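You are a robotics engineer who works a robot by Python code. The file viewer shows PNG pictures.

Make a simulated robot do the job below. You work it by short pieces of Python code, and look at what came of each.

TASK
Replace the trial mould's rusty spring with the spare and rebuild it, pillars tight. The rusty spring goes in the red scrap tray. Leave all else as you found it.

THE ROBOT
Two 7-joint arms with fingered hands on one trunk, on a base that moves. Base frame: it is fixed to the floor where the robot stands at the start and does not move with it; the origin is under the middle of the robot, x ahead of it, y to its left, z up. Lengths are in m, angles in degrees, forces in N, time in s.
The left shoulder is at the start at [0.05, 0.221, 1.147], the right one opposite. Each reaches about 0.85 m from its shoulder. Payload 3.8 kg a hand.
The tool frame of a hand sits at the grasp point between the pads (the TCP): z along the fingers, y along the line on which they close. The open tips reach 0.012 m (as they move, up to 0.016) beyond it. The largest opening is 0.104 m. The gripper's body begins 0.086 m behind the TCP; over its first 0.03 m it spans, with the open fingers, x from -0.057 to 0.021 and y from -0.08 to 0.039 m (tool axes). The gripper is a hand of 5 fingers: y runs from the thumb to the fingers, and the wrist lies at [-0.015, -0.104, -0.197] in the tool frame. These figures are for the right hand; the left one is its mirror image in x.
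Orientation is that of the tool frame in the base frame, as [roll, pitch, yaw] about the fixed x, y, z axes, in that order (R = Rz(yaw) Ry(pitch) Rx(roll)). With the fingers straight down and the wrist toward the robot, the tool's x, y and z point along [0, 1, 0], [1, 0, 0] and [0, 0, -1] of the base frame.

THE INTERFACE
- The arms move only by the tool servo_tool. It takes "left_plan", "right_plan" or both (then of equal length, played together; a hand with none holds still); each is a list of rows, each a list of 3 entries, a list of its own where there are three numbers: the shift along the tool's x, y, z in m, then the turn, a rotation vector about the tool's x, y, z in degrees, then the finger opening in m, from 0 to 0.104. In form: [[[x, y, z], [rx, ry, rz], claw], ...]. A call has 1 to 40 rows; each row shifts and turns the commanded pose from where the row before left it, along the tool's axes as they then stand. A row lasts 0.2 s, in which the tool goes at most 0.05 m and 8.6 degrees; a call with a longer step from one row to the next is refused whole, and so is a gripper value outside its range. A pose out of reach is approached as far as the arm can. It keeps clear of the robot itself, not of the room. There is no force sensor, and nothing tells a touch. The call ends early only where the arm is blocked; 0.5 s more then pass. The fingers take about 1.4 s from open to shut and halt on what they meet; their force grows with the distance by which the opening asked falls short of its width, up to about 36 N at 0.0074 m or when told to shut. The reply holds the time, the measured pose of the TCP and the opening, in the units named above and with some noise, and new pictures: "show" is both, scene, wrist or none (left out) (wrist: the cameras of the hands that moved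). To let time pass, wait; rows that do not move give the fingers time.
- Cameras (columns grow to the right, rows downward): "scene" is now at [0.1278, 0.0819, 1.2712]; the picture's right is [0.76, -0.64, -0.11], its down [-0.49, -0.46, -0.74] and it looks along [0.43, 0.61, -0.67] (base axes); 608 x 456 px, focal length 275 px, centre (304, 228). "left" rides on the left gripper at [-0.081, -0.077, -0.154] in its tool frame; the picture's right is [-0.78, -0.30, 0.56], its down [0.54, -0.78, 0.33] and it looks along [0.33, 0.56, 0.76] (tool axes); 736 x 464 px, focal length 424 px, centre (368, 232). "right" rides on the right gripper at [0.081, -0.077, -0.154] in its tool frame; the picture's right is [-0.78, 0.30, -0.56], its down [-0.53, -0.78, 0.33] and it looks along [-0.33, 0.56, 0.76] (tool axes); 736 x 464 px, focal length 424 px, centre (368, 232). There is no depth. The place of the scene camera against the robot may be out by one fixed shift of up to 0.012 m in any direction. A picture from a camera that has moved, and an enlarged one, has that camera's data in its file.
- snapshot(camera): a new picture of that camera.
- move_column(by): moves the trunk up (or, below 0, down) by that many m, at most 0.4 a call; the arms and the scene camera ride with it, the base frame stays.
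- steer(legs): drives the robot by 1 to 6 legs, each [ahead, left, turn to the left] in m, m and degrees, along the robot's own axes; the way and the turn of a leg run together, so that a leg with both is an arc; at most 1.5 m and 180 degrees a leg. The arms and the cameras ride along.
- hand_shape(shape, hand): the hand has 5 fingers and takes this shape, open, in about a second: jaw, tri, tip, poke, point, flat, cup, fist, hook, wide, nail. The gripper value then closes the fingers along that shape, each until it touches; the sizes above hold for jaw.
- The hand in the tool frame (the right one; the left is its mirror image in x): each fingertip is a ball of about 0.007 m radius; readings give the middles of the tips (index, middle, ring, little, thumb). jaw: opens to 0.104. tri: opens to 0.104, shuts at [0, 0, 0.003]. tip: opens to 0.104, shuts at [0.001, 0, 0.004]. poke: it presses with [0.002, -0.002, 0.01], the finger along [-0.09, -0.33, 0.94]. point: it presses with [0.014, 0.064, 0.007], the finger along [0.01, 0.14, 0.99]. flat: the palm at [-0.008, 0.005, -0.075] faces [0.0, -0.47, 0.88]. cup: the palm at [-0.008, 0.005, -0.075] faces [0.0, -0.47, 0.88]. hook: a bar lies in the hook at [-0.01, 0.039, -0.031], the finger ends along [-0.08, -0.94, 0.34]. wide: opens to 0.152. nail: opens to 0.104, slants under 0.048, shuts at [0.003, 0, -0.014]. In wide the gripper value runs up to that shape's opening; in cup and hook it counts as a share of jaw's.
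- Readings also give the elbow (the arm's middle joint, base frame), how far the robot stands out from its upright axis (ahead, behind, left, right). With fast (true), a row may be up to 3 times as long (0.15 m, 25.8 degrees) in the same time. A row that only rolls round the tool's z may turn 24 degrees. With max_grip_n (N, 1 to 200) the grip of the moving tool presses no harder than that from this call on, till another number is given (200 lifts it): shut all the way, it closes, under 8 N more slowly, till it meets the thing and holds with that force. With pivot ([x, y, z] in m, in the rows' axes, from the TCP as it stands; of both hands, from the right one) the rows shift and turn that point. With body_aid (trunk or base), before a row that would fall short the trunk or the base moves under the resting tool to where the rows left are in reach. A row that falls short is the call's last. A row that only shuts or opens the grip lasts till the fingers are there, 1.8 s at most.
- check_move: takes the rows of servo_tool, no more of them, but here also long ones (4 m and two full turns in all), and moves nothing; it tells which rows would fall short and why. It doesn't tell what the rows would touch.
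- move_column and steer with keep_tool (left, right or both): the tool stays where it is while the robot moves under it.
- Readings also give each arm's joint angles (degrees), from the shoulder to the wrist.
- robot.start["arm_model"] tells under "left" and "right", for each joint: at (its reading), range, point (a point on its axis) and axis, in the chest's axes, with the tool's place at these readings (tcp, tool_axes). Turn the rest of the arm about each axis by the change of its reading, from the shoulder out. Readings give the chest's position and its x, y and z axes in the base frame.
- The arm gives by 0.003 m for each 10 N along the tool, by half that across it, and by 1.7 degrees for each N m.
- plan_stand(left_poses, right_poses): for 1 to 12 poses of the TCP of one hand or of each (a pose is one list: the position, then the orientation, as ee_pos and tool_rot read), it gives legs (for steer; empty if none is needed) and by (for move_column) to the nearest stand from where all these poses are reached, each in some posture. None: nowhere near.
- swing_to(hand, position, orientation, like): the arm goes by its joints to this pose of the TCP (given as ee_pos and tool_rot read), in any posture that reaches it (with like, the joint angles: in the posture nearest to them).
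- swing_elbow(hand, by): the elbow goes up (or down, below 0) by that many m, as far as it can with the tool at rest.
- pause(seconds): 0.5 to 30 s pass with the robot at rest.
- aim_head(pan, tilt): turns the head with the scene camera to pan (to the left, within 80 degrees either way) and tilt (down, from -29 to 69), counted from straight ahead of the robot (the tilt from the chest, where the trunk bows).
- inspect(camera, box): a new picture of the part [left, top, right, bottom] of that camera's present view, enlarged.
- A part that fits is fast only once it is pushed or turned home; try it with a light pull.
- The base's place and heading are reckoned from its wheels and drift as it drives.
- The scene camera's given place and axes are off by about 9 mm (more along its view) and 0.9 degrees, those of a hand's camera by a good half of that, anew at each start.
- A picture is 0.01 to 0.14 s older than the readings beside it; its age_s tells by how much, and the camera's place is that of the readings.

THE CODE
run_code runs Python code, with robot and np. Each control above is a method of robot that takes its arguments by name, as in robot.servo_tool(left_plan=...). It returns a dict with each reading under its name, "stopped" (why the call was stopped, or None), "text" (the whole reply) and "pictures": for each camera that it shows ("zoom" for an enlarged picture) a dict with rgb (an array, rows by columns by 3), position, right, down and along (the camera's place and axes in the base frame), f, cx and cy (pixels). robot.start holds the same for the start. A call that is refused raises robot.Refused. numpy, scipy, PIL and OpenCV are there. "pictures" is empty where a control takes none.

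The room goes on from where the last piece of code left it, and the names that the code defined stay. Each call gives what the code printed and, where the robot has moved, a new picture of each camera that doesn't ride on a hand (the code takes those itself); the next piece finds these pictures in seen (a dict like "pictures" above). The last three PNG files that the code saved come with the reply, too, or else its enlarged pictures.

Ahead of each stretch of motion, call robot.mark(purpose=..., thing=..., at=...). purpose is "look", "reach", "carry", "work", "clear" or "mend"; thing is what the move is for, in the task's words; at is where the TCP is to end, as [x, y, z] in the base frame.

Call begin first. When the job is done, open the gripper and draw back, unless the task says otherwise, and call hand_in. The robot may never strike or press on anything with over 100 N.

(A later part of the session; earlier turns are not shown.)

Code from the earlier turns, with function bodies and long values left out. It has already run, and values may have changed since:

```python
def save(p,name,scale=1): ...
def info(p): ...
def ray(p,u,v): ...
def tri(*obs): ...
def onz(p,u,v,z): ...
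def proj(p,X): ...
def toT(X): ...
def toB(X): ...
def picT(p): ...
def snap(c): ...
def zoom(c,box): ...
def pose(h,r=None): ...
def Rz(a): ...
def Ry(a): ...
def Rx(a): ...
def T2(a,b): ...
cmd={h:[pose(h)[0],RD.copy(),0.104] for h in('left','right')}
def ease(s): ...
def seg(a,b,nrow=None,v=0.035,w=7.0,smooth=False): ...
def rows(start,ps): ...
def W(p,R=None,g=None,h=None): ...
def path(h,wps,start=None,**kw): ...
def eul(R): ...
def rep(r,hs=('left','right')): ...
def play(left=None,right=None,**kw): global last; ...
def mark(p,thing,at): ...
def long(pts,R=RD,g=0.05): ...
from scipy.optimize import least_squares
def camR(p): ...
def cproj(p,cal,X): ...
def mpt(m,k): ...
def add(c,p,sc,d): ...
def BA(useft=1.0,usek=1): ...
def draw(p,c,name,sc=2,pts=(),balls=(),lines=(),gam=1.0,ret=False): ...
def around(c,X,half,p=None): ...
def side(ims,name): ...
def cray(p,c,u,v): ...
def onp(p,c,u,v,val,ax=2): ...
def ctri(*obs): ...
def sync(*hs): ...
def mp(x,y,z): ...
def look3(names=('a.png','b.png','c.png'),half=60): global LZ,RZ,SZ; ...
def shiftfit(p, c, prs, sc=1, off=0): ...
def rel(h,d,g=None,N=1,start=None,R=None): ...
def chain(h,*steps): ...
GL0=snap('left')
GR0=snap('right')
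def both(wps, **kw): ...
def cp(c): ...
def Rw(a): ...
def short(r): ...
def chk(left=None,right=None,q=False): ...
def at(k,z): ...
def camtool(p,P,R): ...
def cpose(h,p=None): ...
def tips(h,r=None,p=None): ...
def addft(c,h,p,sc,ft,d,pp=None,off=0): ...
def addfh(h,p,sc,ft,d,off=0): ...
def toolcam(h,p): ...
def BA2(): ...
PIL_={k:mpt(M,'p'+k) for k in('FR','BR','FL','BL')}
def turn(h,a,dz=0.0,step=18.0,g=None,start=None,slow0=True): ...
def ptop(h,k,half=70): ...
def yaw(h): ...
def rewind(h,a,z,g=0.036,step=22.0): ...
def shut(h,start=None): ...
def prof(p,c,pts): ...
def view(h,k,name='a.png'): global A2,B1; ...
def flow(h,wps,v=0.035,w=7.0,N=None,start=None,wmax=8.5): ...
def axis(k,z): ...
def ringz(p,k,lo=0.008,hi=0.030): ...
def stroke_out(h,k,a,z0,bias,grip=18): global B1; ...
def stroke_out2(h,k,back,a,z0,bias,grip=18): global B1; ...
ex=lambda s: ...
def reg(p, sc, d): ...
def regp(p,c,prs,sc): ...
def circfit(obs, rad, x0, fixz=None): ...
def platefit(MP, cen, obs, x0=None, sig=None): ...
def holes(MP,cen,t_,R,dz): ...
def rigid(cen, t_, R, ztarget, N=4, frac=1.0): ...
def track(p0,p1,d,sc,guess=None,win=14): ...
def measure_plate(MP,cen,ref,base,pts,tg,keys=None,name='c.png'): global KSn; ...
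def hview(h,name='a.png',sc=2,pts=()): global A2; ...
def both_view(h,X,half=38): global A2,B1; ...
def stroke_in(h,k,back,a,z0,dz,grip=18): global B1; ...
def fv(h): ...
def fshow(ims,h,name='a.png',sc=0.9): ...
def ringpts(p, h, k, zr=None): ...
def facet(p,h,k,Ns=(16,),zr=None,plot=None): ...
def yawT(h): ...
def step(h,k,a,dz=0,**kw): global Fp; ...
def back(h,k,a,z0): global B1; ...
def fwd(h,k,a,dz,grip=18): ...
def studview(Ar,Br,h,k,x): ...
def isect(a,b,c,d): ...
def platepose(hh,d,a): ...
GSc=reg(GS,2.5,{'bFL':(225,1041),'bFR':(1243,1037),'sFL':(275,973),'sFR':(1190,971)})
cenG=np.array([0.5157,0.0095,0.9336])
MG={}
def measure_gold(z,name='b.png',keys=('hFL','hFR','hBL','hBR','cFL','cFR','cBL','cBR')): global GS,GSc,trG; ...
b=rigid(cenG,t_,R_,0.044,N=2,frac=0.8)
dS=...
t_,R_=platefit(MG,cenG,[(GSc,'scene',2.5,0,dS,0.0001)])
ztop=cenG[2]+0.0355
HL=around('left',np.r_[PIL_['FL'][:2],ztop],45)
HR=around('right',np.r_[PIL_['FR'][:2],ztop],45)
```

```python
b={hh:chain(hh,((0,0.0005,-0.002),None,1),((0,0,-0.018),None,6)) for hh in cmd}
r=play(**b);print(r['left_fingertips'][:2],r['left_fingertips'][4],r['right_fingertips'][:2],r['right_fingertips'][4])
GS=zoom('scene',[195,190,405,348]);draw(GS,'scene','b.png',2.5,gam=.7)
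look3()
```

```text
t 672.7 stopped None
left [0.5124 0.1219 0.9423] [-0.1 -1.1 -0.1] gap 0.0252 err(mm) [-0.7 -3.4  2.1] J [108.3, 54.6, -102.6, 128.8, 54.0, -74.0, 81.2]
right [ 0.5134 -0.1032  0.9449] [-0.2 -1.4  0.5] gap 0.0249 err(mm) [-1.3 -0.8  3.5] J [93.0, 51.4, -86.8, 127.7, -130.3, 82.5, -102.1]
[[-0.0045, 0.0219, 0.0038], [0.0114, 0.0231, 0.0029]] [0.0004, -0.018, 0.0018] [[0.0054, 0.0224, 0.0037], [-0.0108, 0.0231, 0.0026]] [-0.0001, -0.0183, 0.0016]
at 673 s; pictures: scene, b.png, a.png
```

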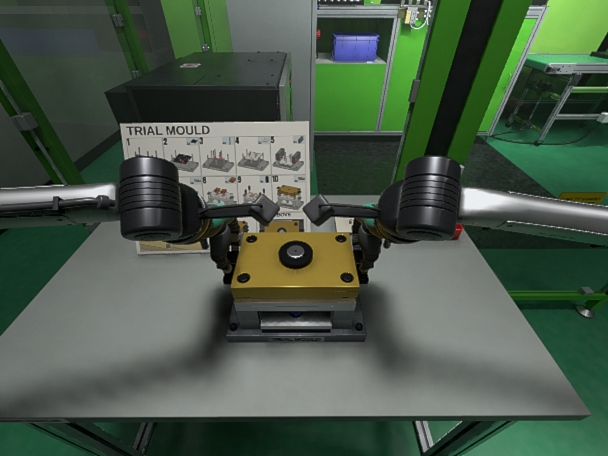

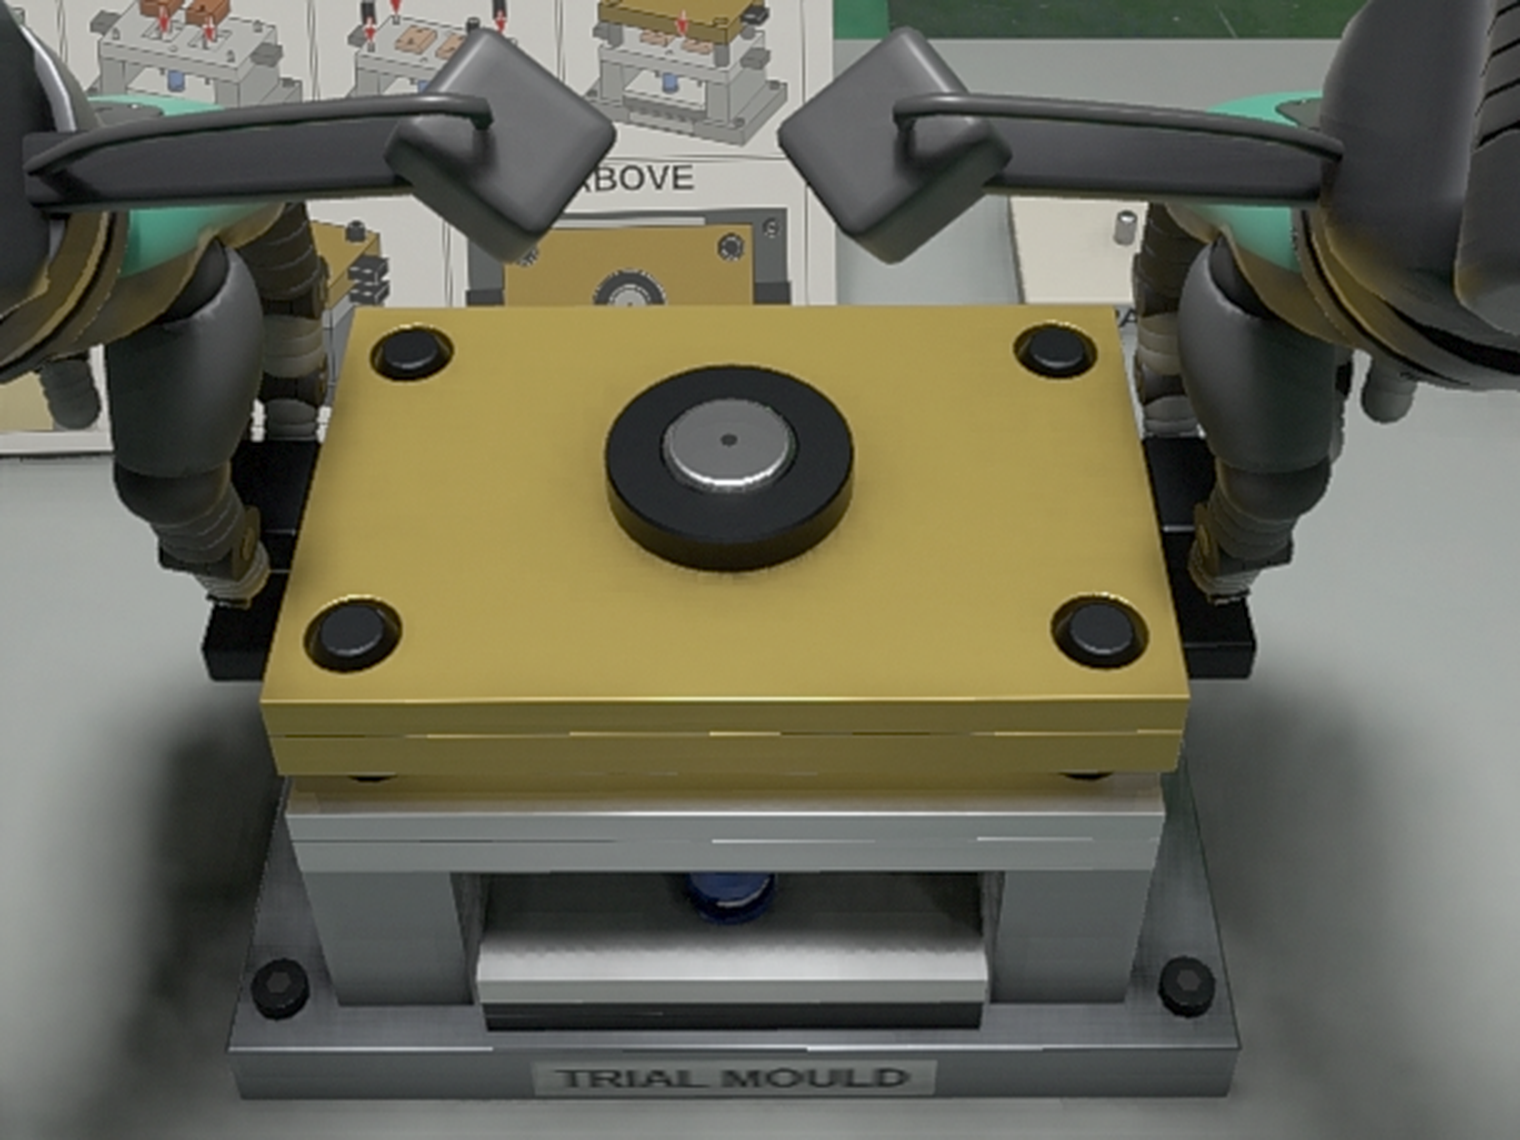

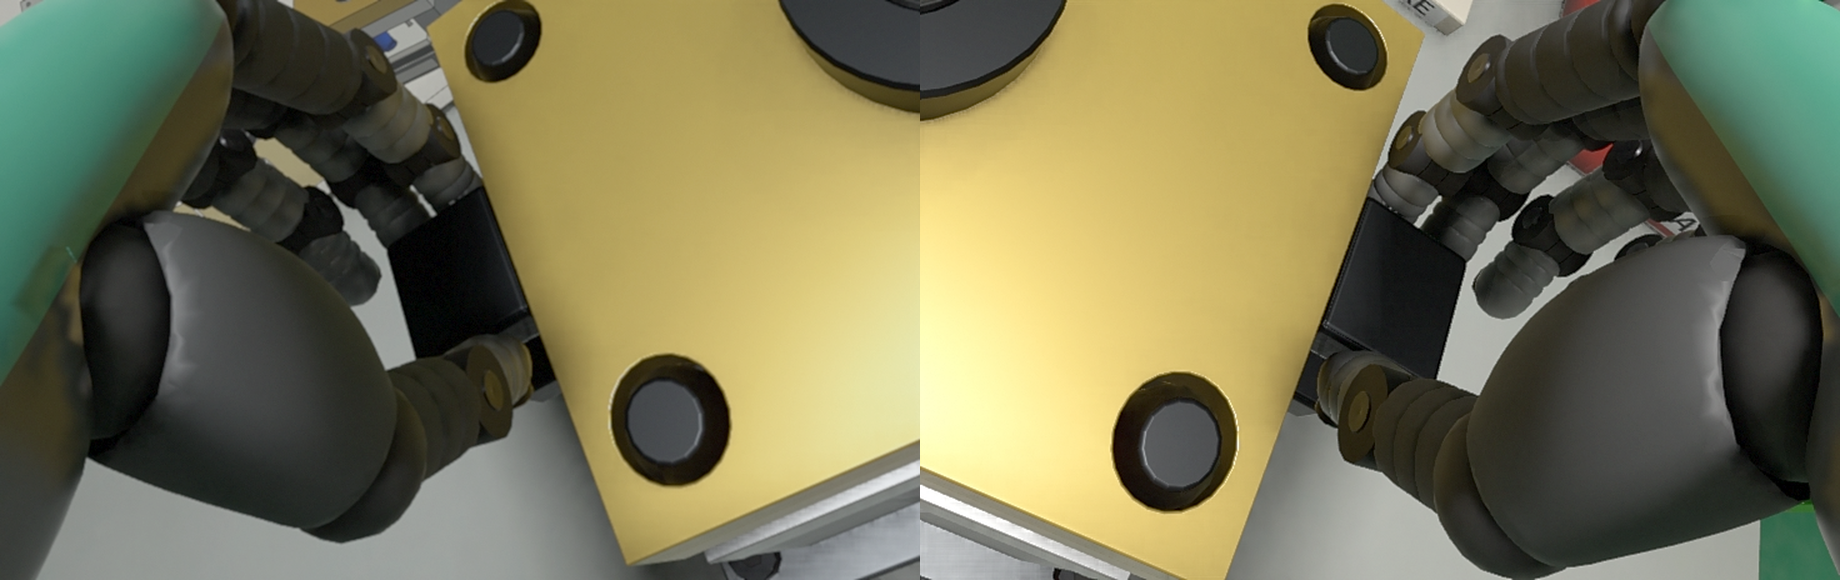

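```python
b={hh:chain(hh,((0,0,-0.012),None,4),((0,0,-0.0058),None,3)) for hh in cmd}
r=play(**b);print(r['left_fingertips'][:2],r['left_fingertips'][4],r['right_fingertips'][:2],r['right_fingertips'][4])
GS=zoom('scene',[195,200,405,358]);draw(GS,'scene','b.png',2.5,gam=.7,pts=[MG['c'+n] for n in('FL','FR','BL','BR')])
look3()
```

```text
t 674.5 stopped None
left [0.5126 0.1232 0.929 ] [-0.3 -1.4 -0.3] gap 0.0254 err(mm) [-0.4 -2.1  6.6] J [106.4, 54.4, -103.4, 128.5, 51.2, -73.0, 82.1]
right [ 0.5133 -0.1042  0.9288] [-0.1 -1.6  0.6] gap 0.025 err(mm) [-1.4 -1.8  5.2] J [91.4, 51.4, -88.0, 127.4, -132.9, 81.0, -101.5]
[[-0.0045, 0.0219, 0.0038], [0.0114, 0.0231, 0.0029]] [0.0004, -0.018, 0.0018] [[0.0054, 0.0224, 0.0037], [-0.0108, 0.0231, 0.0026]] [0.0011, -0.018, 0.002]
at 675 s; pictures: scene, b.png, a.png
```

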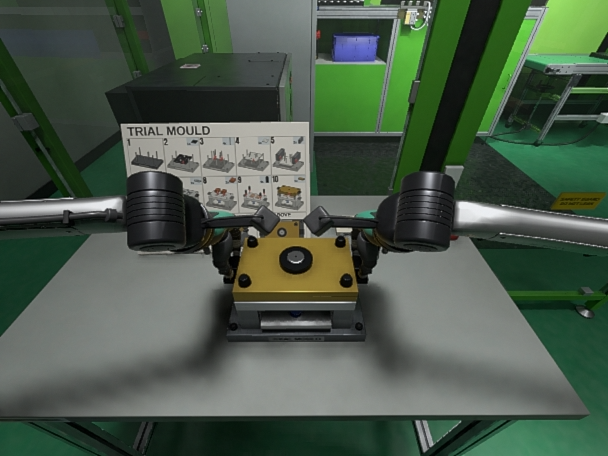

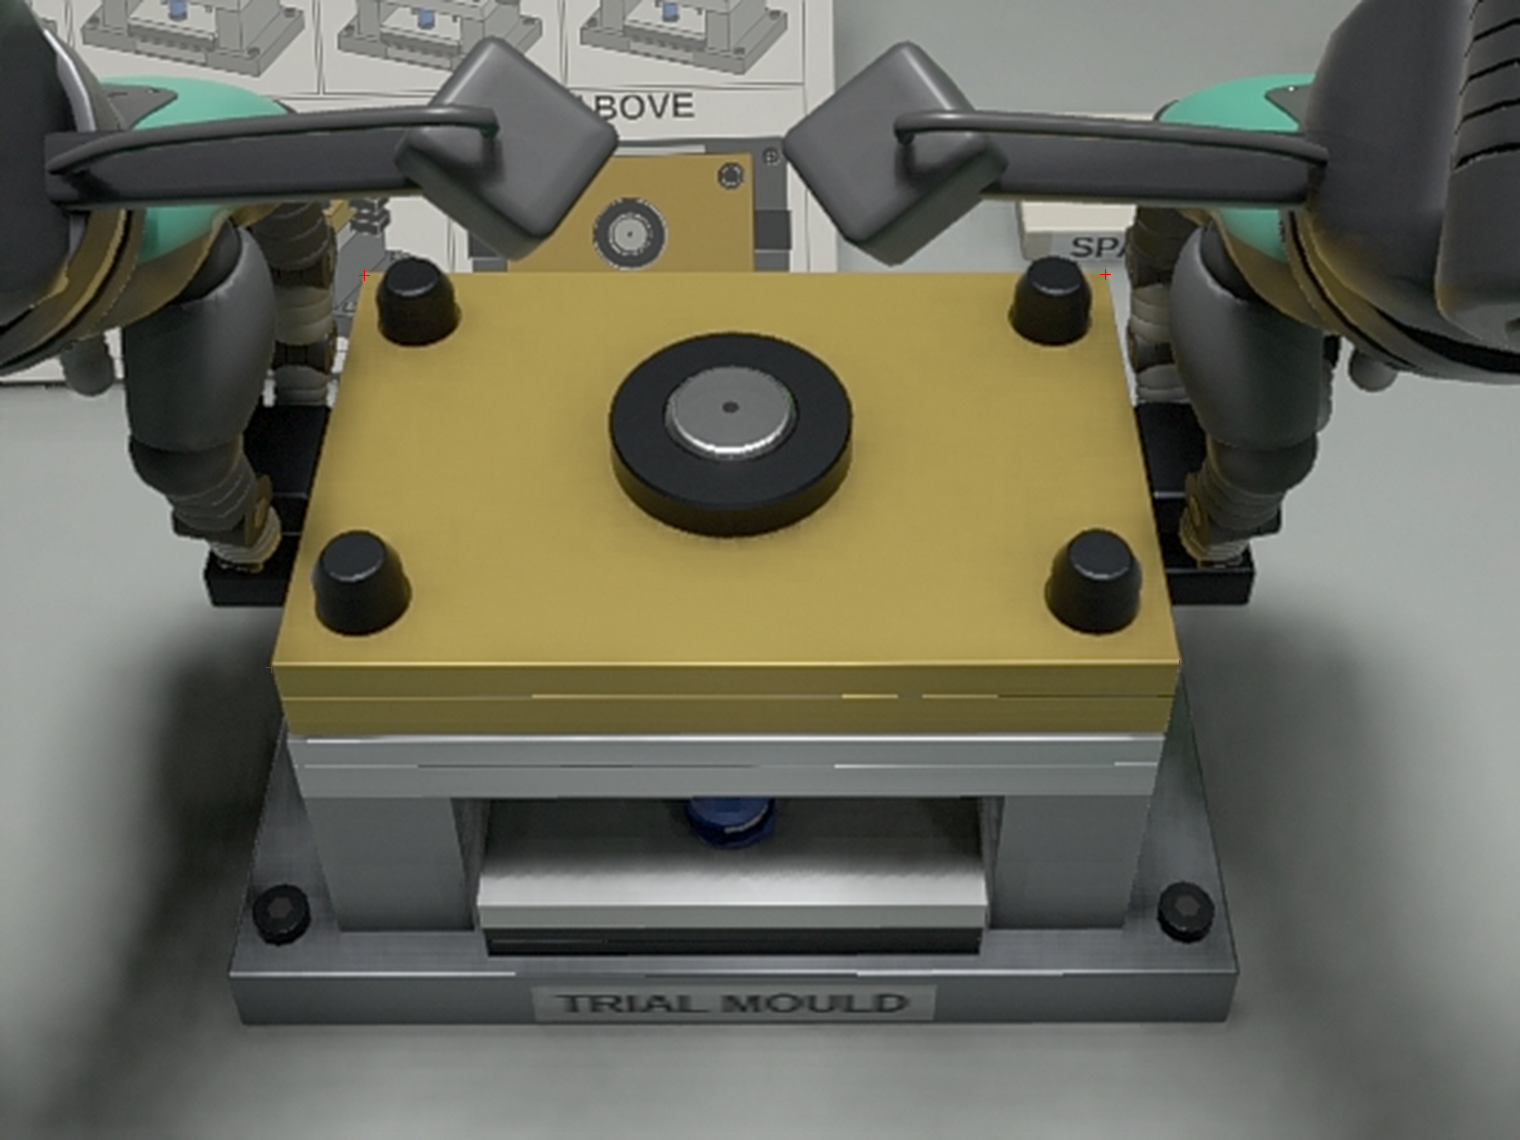

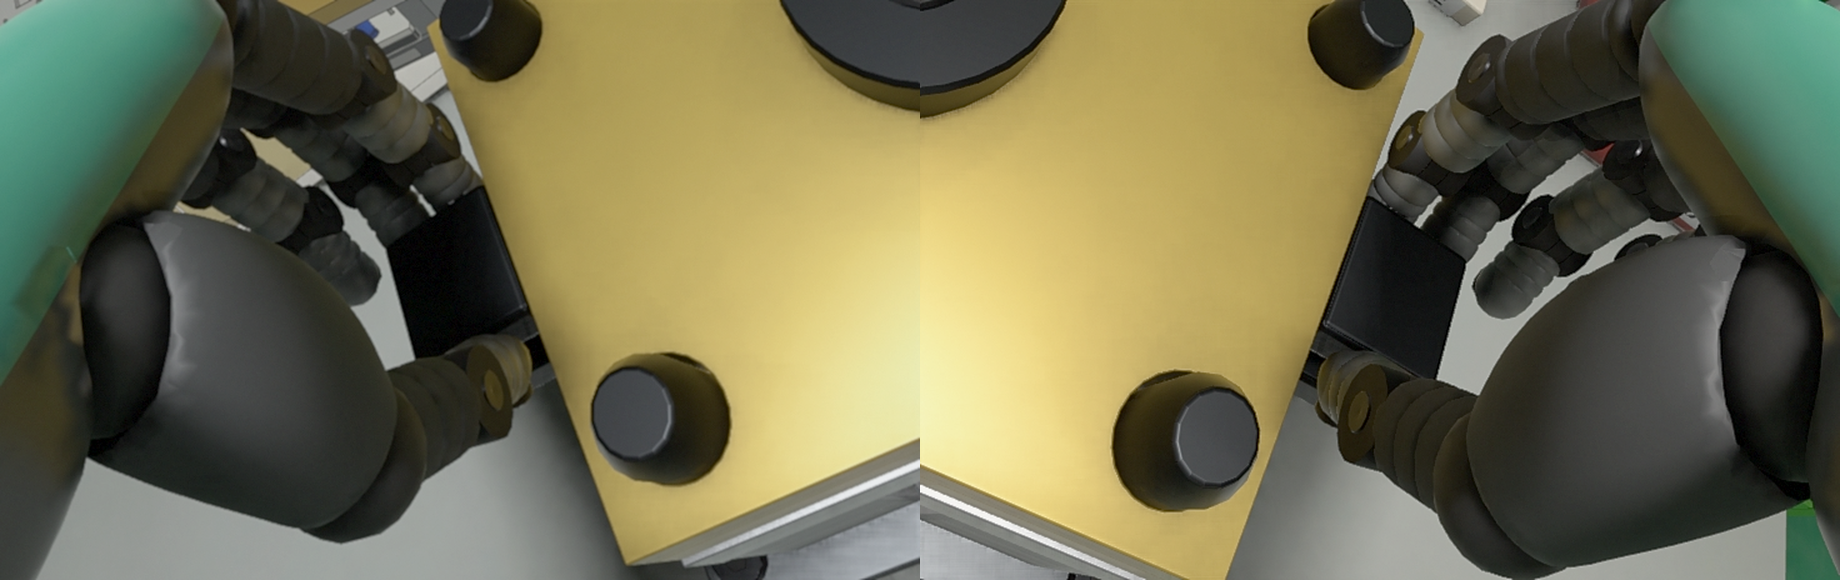

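```python
HL=around('left',np.r_[PIL_['FL'][:2],0.941],48);HR=around('right',np.r_[PIL_['FR'][:2],0.941],48)
side([draw(HL,'left',0,1.25,gam=.55,ret=1),draw(HR,'right',0,1.25,gam=.55,ret=1)],'a.png')
PL=around('scene',np.r_[PIL_['FL'][:2],0.93],30);PR=around('scene',np.r_[PIL_['FR'][:2],0.93],30)
side([draw(PL,'scene',0,1.5,gam=.6,ret=1),draw(PR,'scene',0,1.5,gam=.6,ret=1)],'b.png')
GSc=reg(GS,2.5,{'bFL':(230,974),'bFR':(1239,970),'sFL':(281,908),'sFR':(1186,905)})
dS={'cBL':(366,273),'cBR':(1107,272),'cFL':(273,663),'cFR':(1179,661),'uFL':(289,735),'uFR':(1165,732)}
t_,R_=platefit(MG,cenG,[(GSc,'scene',2.5,0,dS,0.0001)])
```

```text
reg [-1.2  0.4  0.8] [-0.4 -0.6 -0.3 -0.3  0.4  0.4  0.3  0.5]
shift mm [-0.8   0.31  1.43] rot deg [-0.25  0.2  -0.19] sd [0.31 0.22 0.36] [0.16 0.15 0.11] cost 3.5
at 675 s; pictures: a.png, b.png
```

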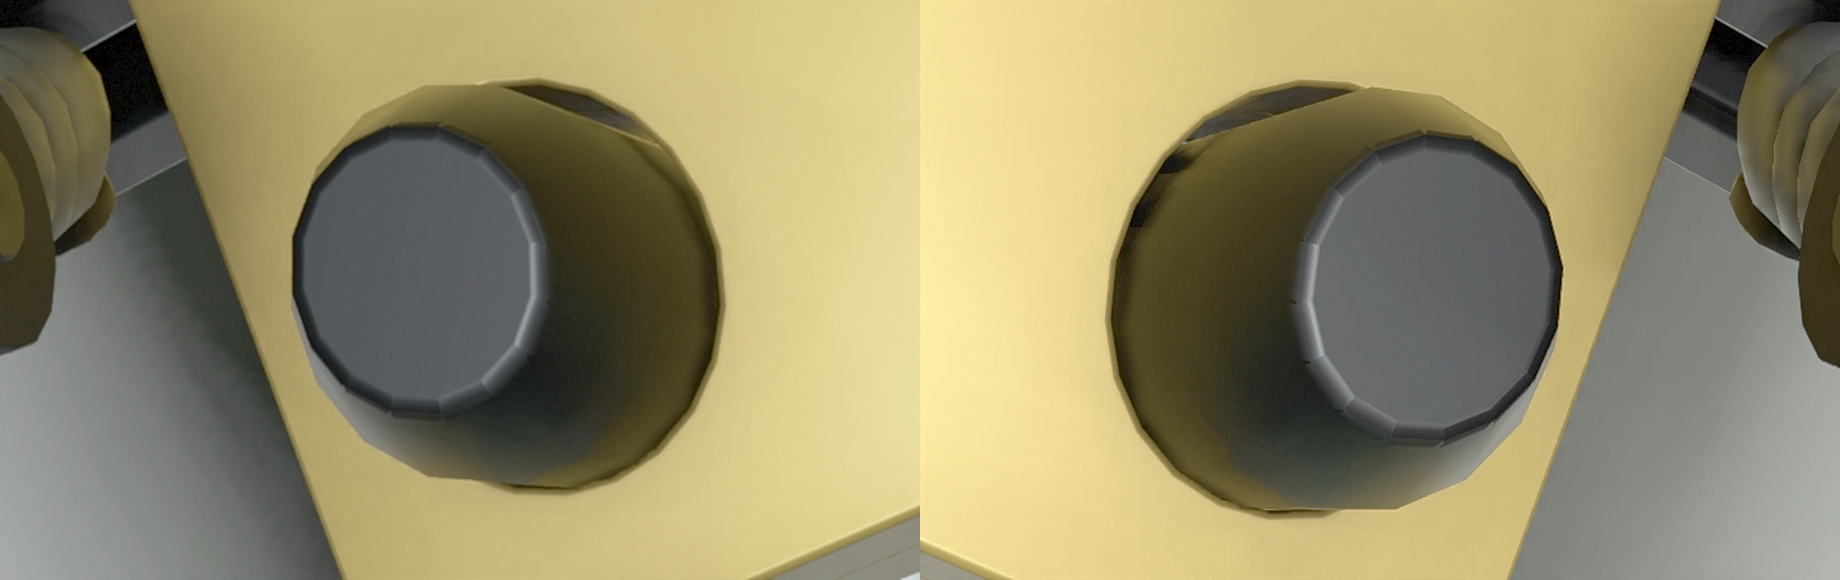

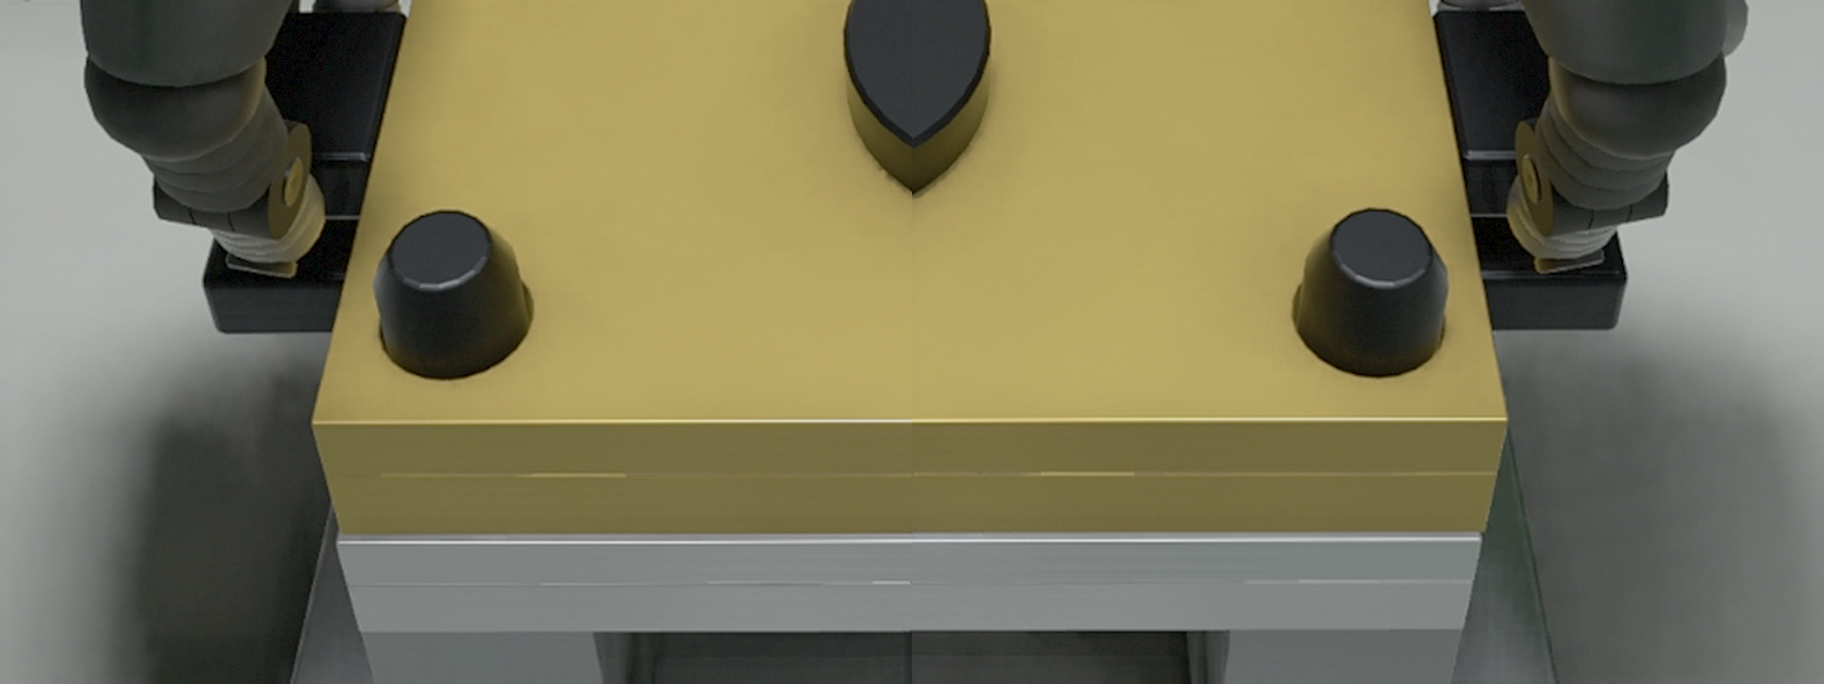

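```python
def cfit(P,c,uvs,z,off=0):
    X=np.array([onp(P,c,(u-off)/1.25,v/1.25,z)[:2] for u,v in uvs])
    s=least_squares(lambda x:(np.linalg.norm(X-x[:2],axis=1)-x[2])*1000,[*X.mean(0),0.01],x_scale=0.001);return s.x
rimL=[(538,79),(598,88),(655,125),(700,180),(722,245),(725,305),(715,365),(690,415),(655,455),(610,485),(560,494),(520,492)]
rimR=[(1310,79),(1255,86),(1200,115),(1160,160),(1128,210),(1108,270),(1105,320),(1113,375),(1138,432),(1175,475),(1225,507),(1275,519),(1320,517)]
hl=cfit(HL,'left',rimL,0.9336);hr=cfit(HR,'right',rimR,0.9336,920);print(hl,hr)
for p_ in(0.014,0.015,0.016,0.017):
    a=onp(HL,'left',419/1.25,271/1.25,0.9336+p_)[:2]-hl[:2];b_=onp(HR,'right',510/1.25,287/1.25,0.9336+p_)[:2]-hr[:2]
    print(p_,np.round(a*1000,2),np.round(b_*1000,2))
# the same measure on the pictures taken before the plate was first lifted
side([draw(GL0,'left',0,1.25,gam=.6,ret=1),draw(GR0,'right',0,1.25,gam=.6,ret=1)],'a.png')
```

```text
[0.4715 0.089  0.0109] [ 0.4712 -0.0707  0.011 ]
0.014 [-0.57  0.62] [-0.4  -0.62]
0.015 [-0.82  0.25] [-0.64 -0.22]
0.016 [-1.07 -0.13] [-0.87  0.18]
0.017 [-1.32 -0.5 ] [-1.11  0.58]
at 675 s; pictures: a.png
```

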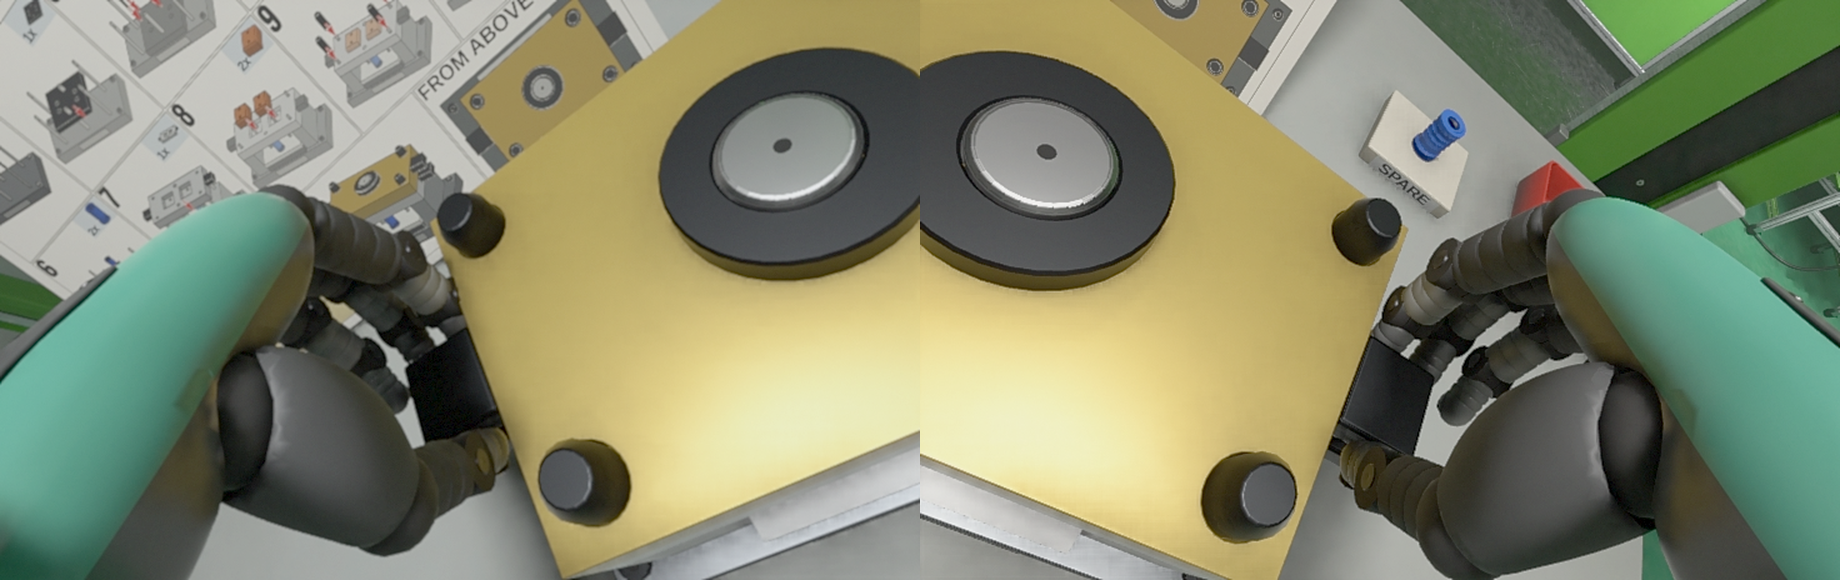

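```python
mark('clear','top plate of the trial mould',(0.49,-0.23,1.03))
b={}
for hh,s_ in(('left',1),('right',-1)):
    ps=rel(hh,(0,0,0.002),0.052,1);p0=ps[-1][0]
    ps+=flow(hh,[(p0+[0,s_*0.006,0.03],None,0.058),(p0+[-0.008,s_*0.05,0.08],Rw(0),0.065),((0.49,0.0095+s_*0.24,1.03),Rw(0),0.07)],start=ps[-1],N=9)
    b[hh]=ps
ok,r=chk(**b)
if ok:
    r=play(**b)
    SFin=zoom('scene',[195,200,405,358]);draw(SFin,'scene','b.png',2.5,gam=.7)
    S=snap('scene');draw(S,'scene','a.png',2,gam=.85)
```

```text
every row is in reach
t 677.7 stopped None
left [0.4909 0.2477 1.0318] [-0.1  0.  -0.4] gap 0.0708 err(mm) [ 0.9 -1.8  1.8] J [118.3, 79.9, -94.7, 131.6, 73.6, -76.1, 53.5]
right [ 0.488  -0.2287  1.031 ] [-0.  -0.4 -0.1] gap 0.0711 err(mm) [-2.   1.8  1. ] J [100.1, 77.0, -75.6, 133.4, -109.6, 80.9, -122.9]
at 678 s; pictures: scene, b.png, a.png
```

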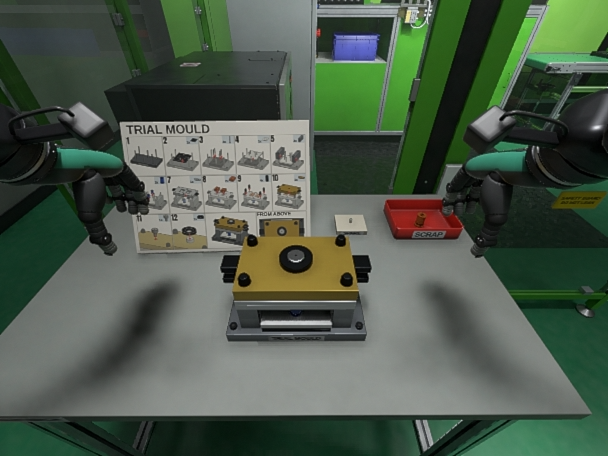

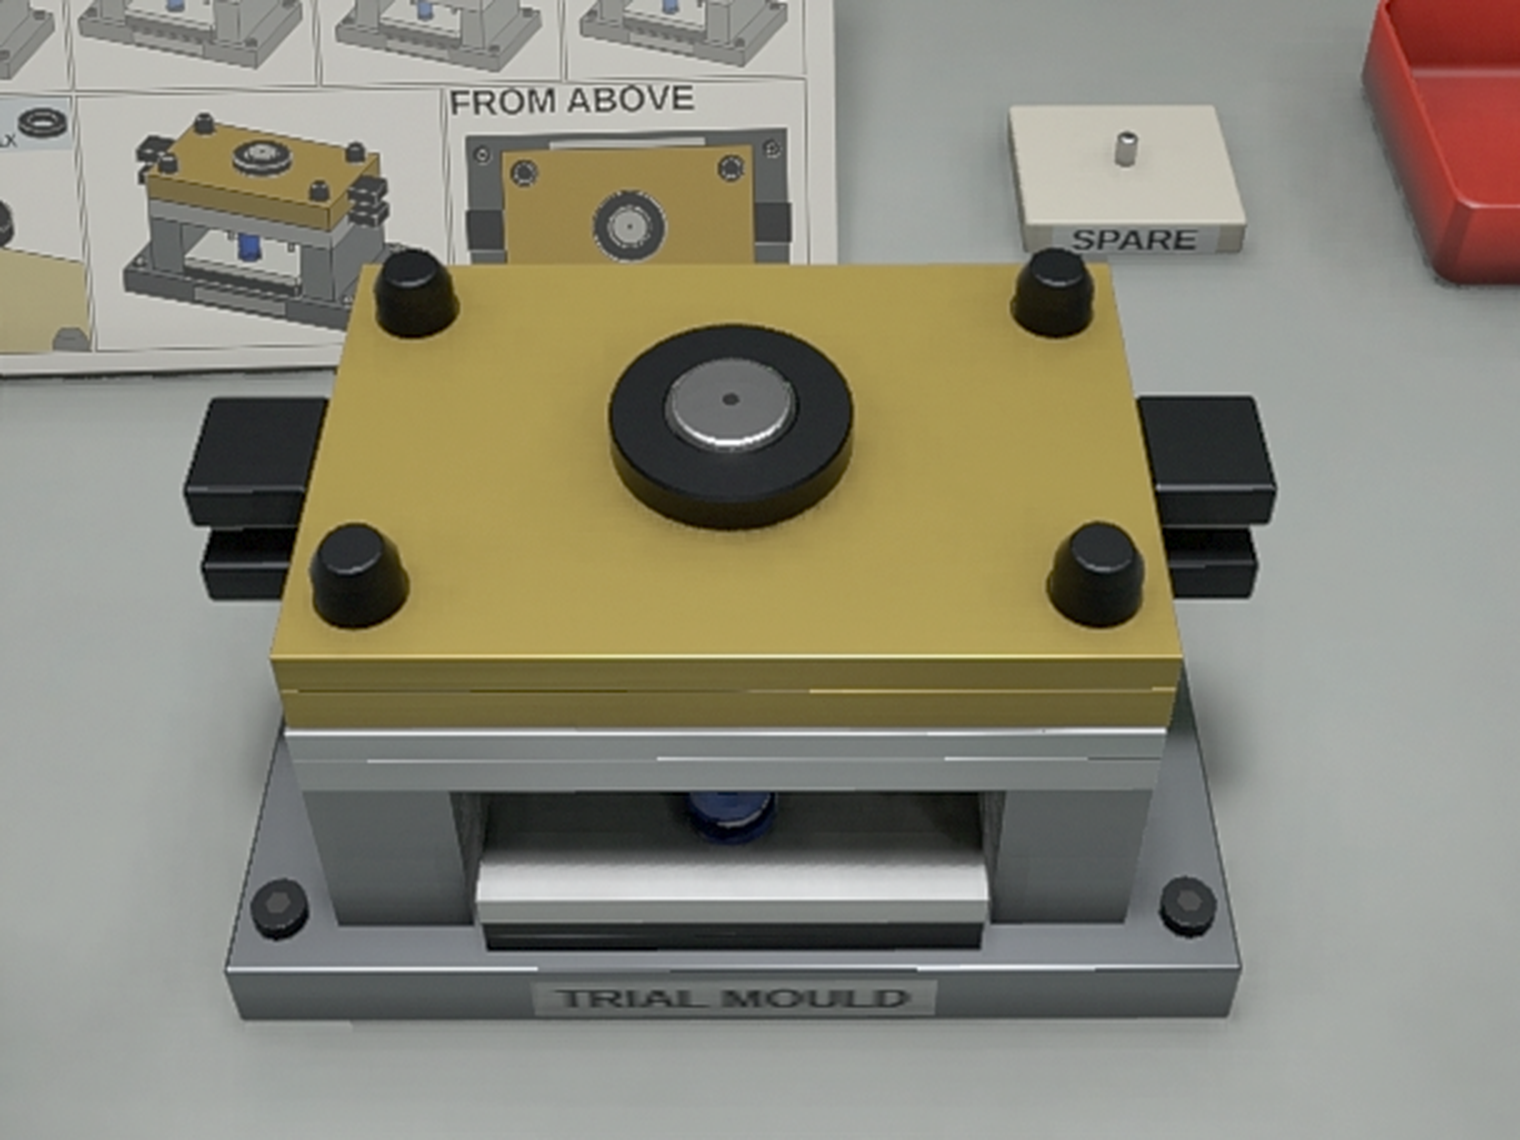

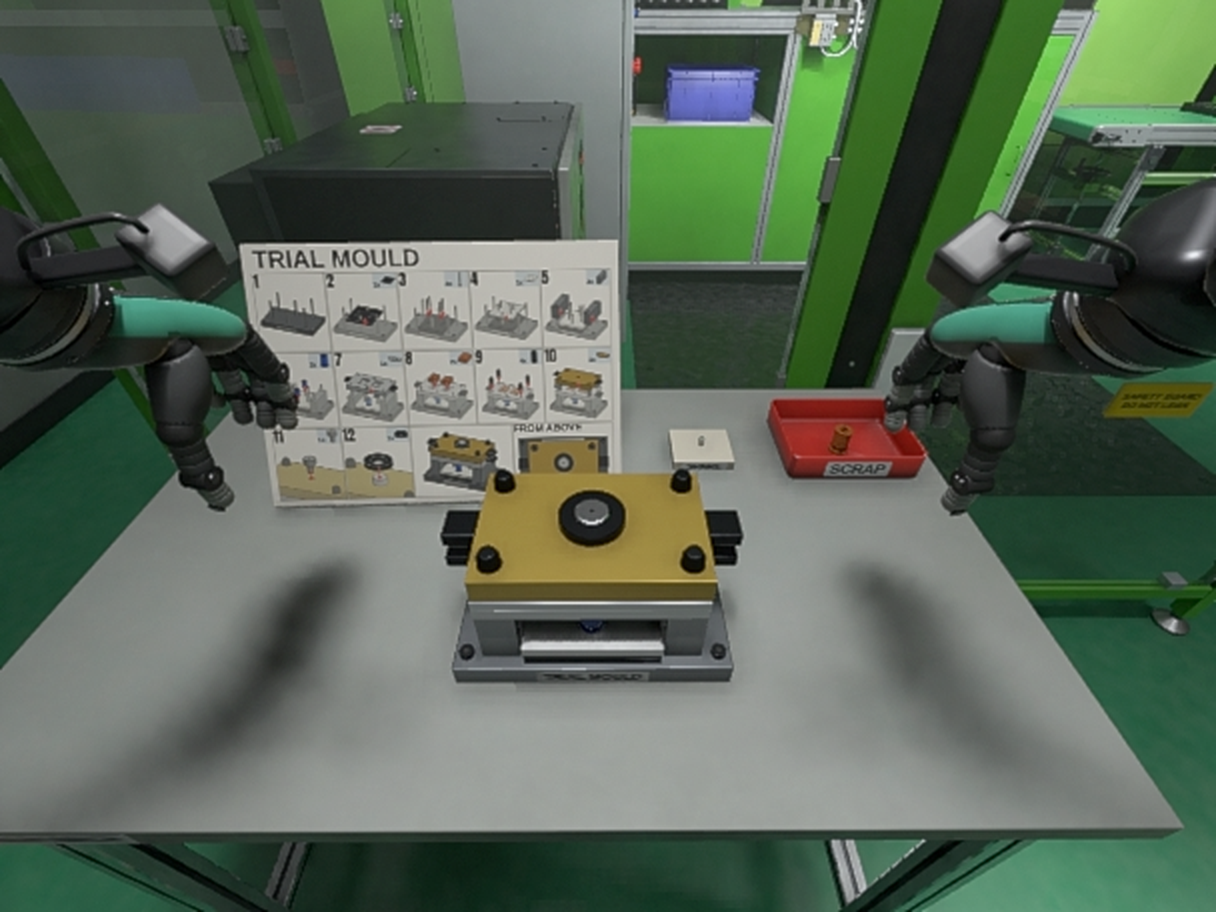

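Request:
hand_in()

```text
Handed in.
```

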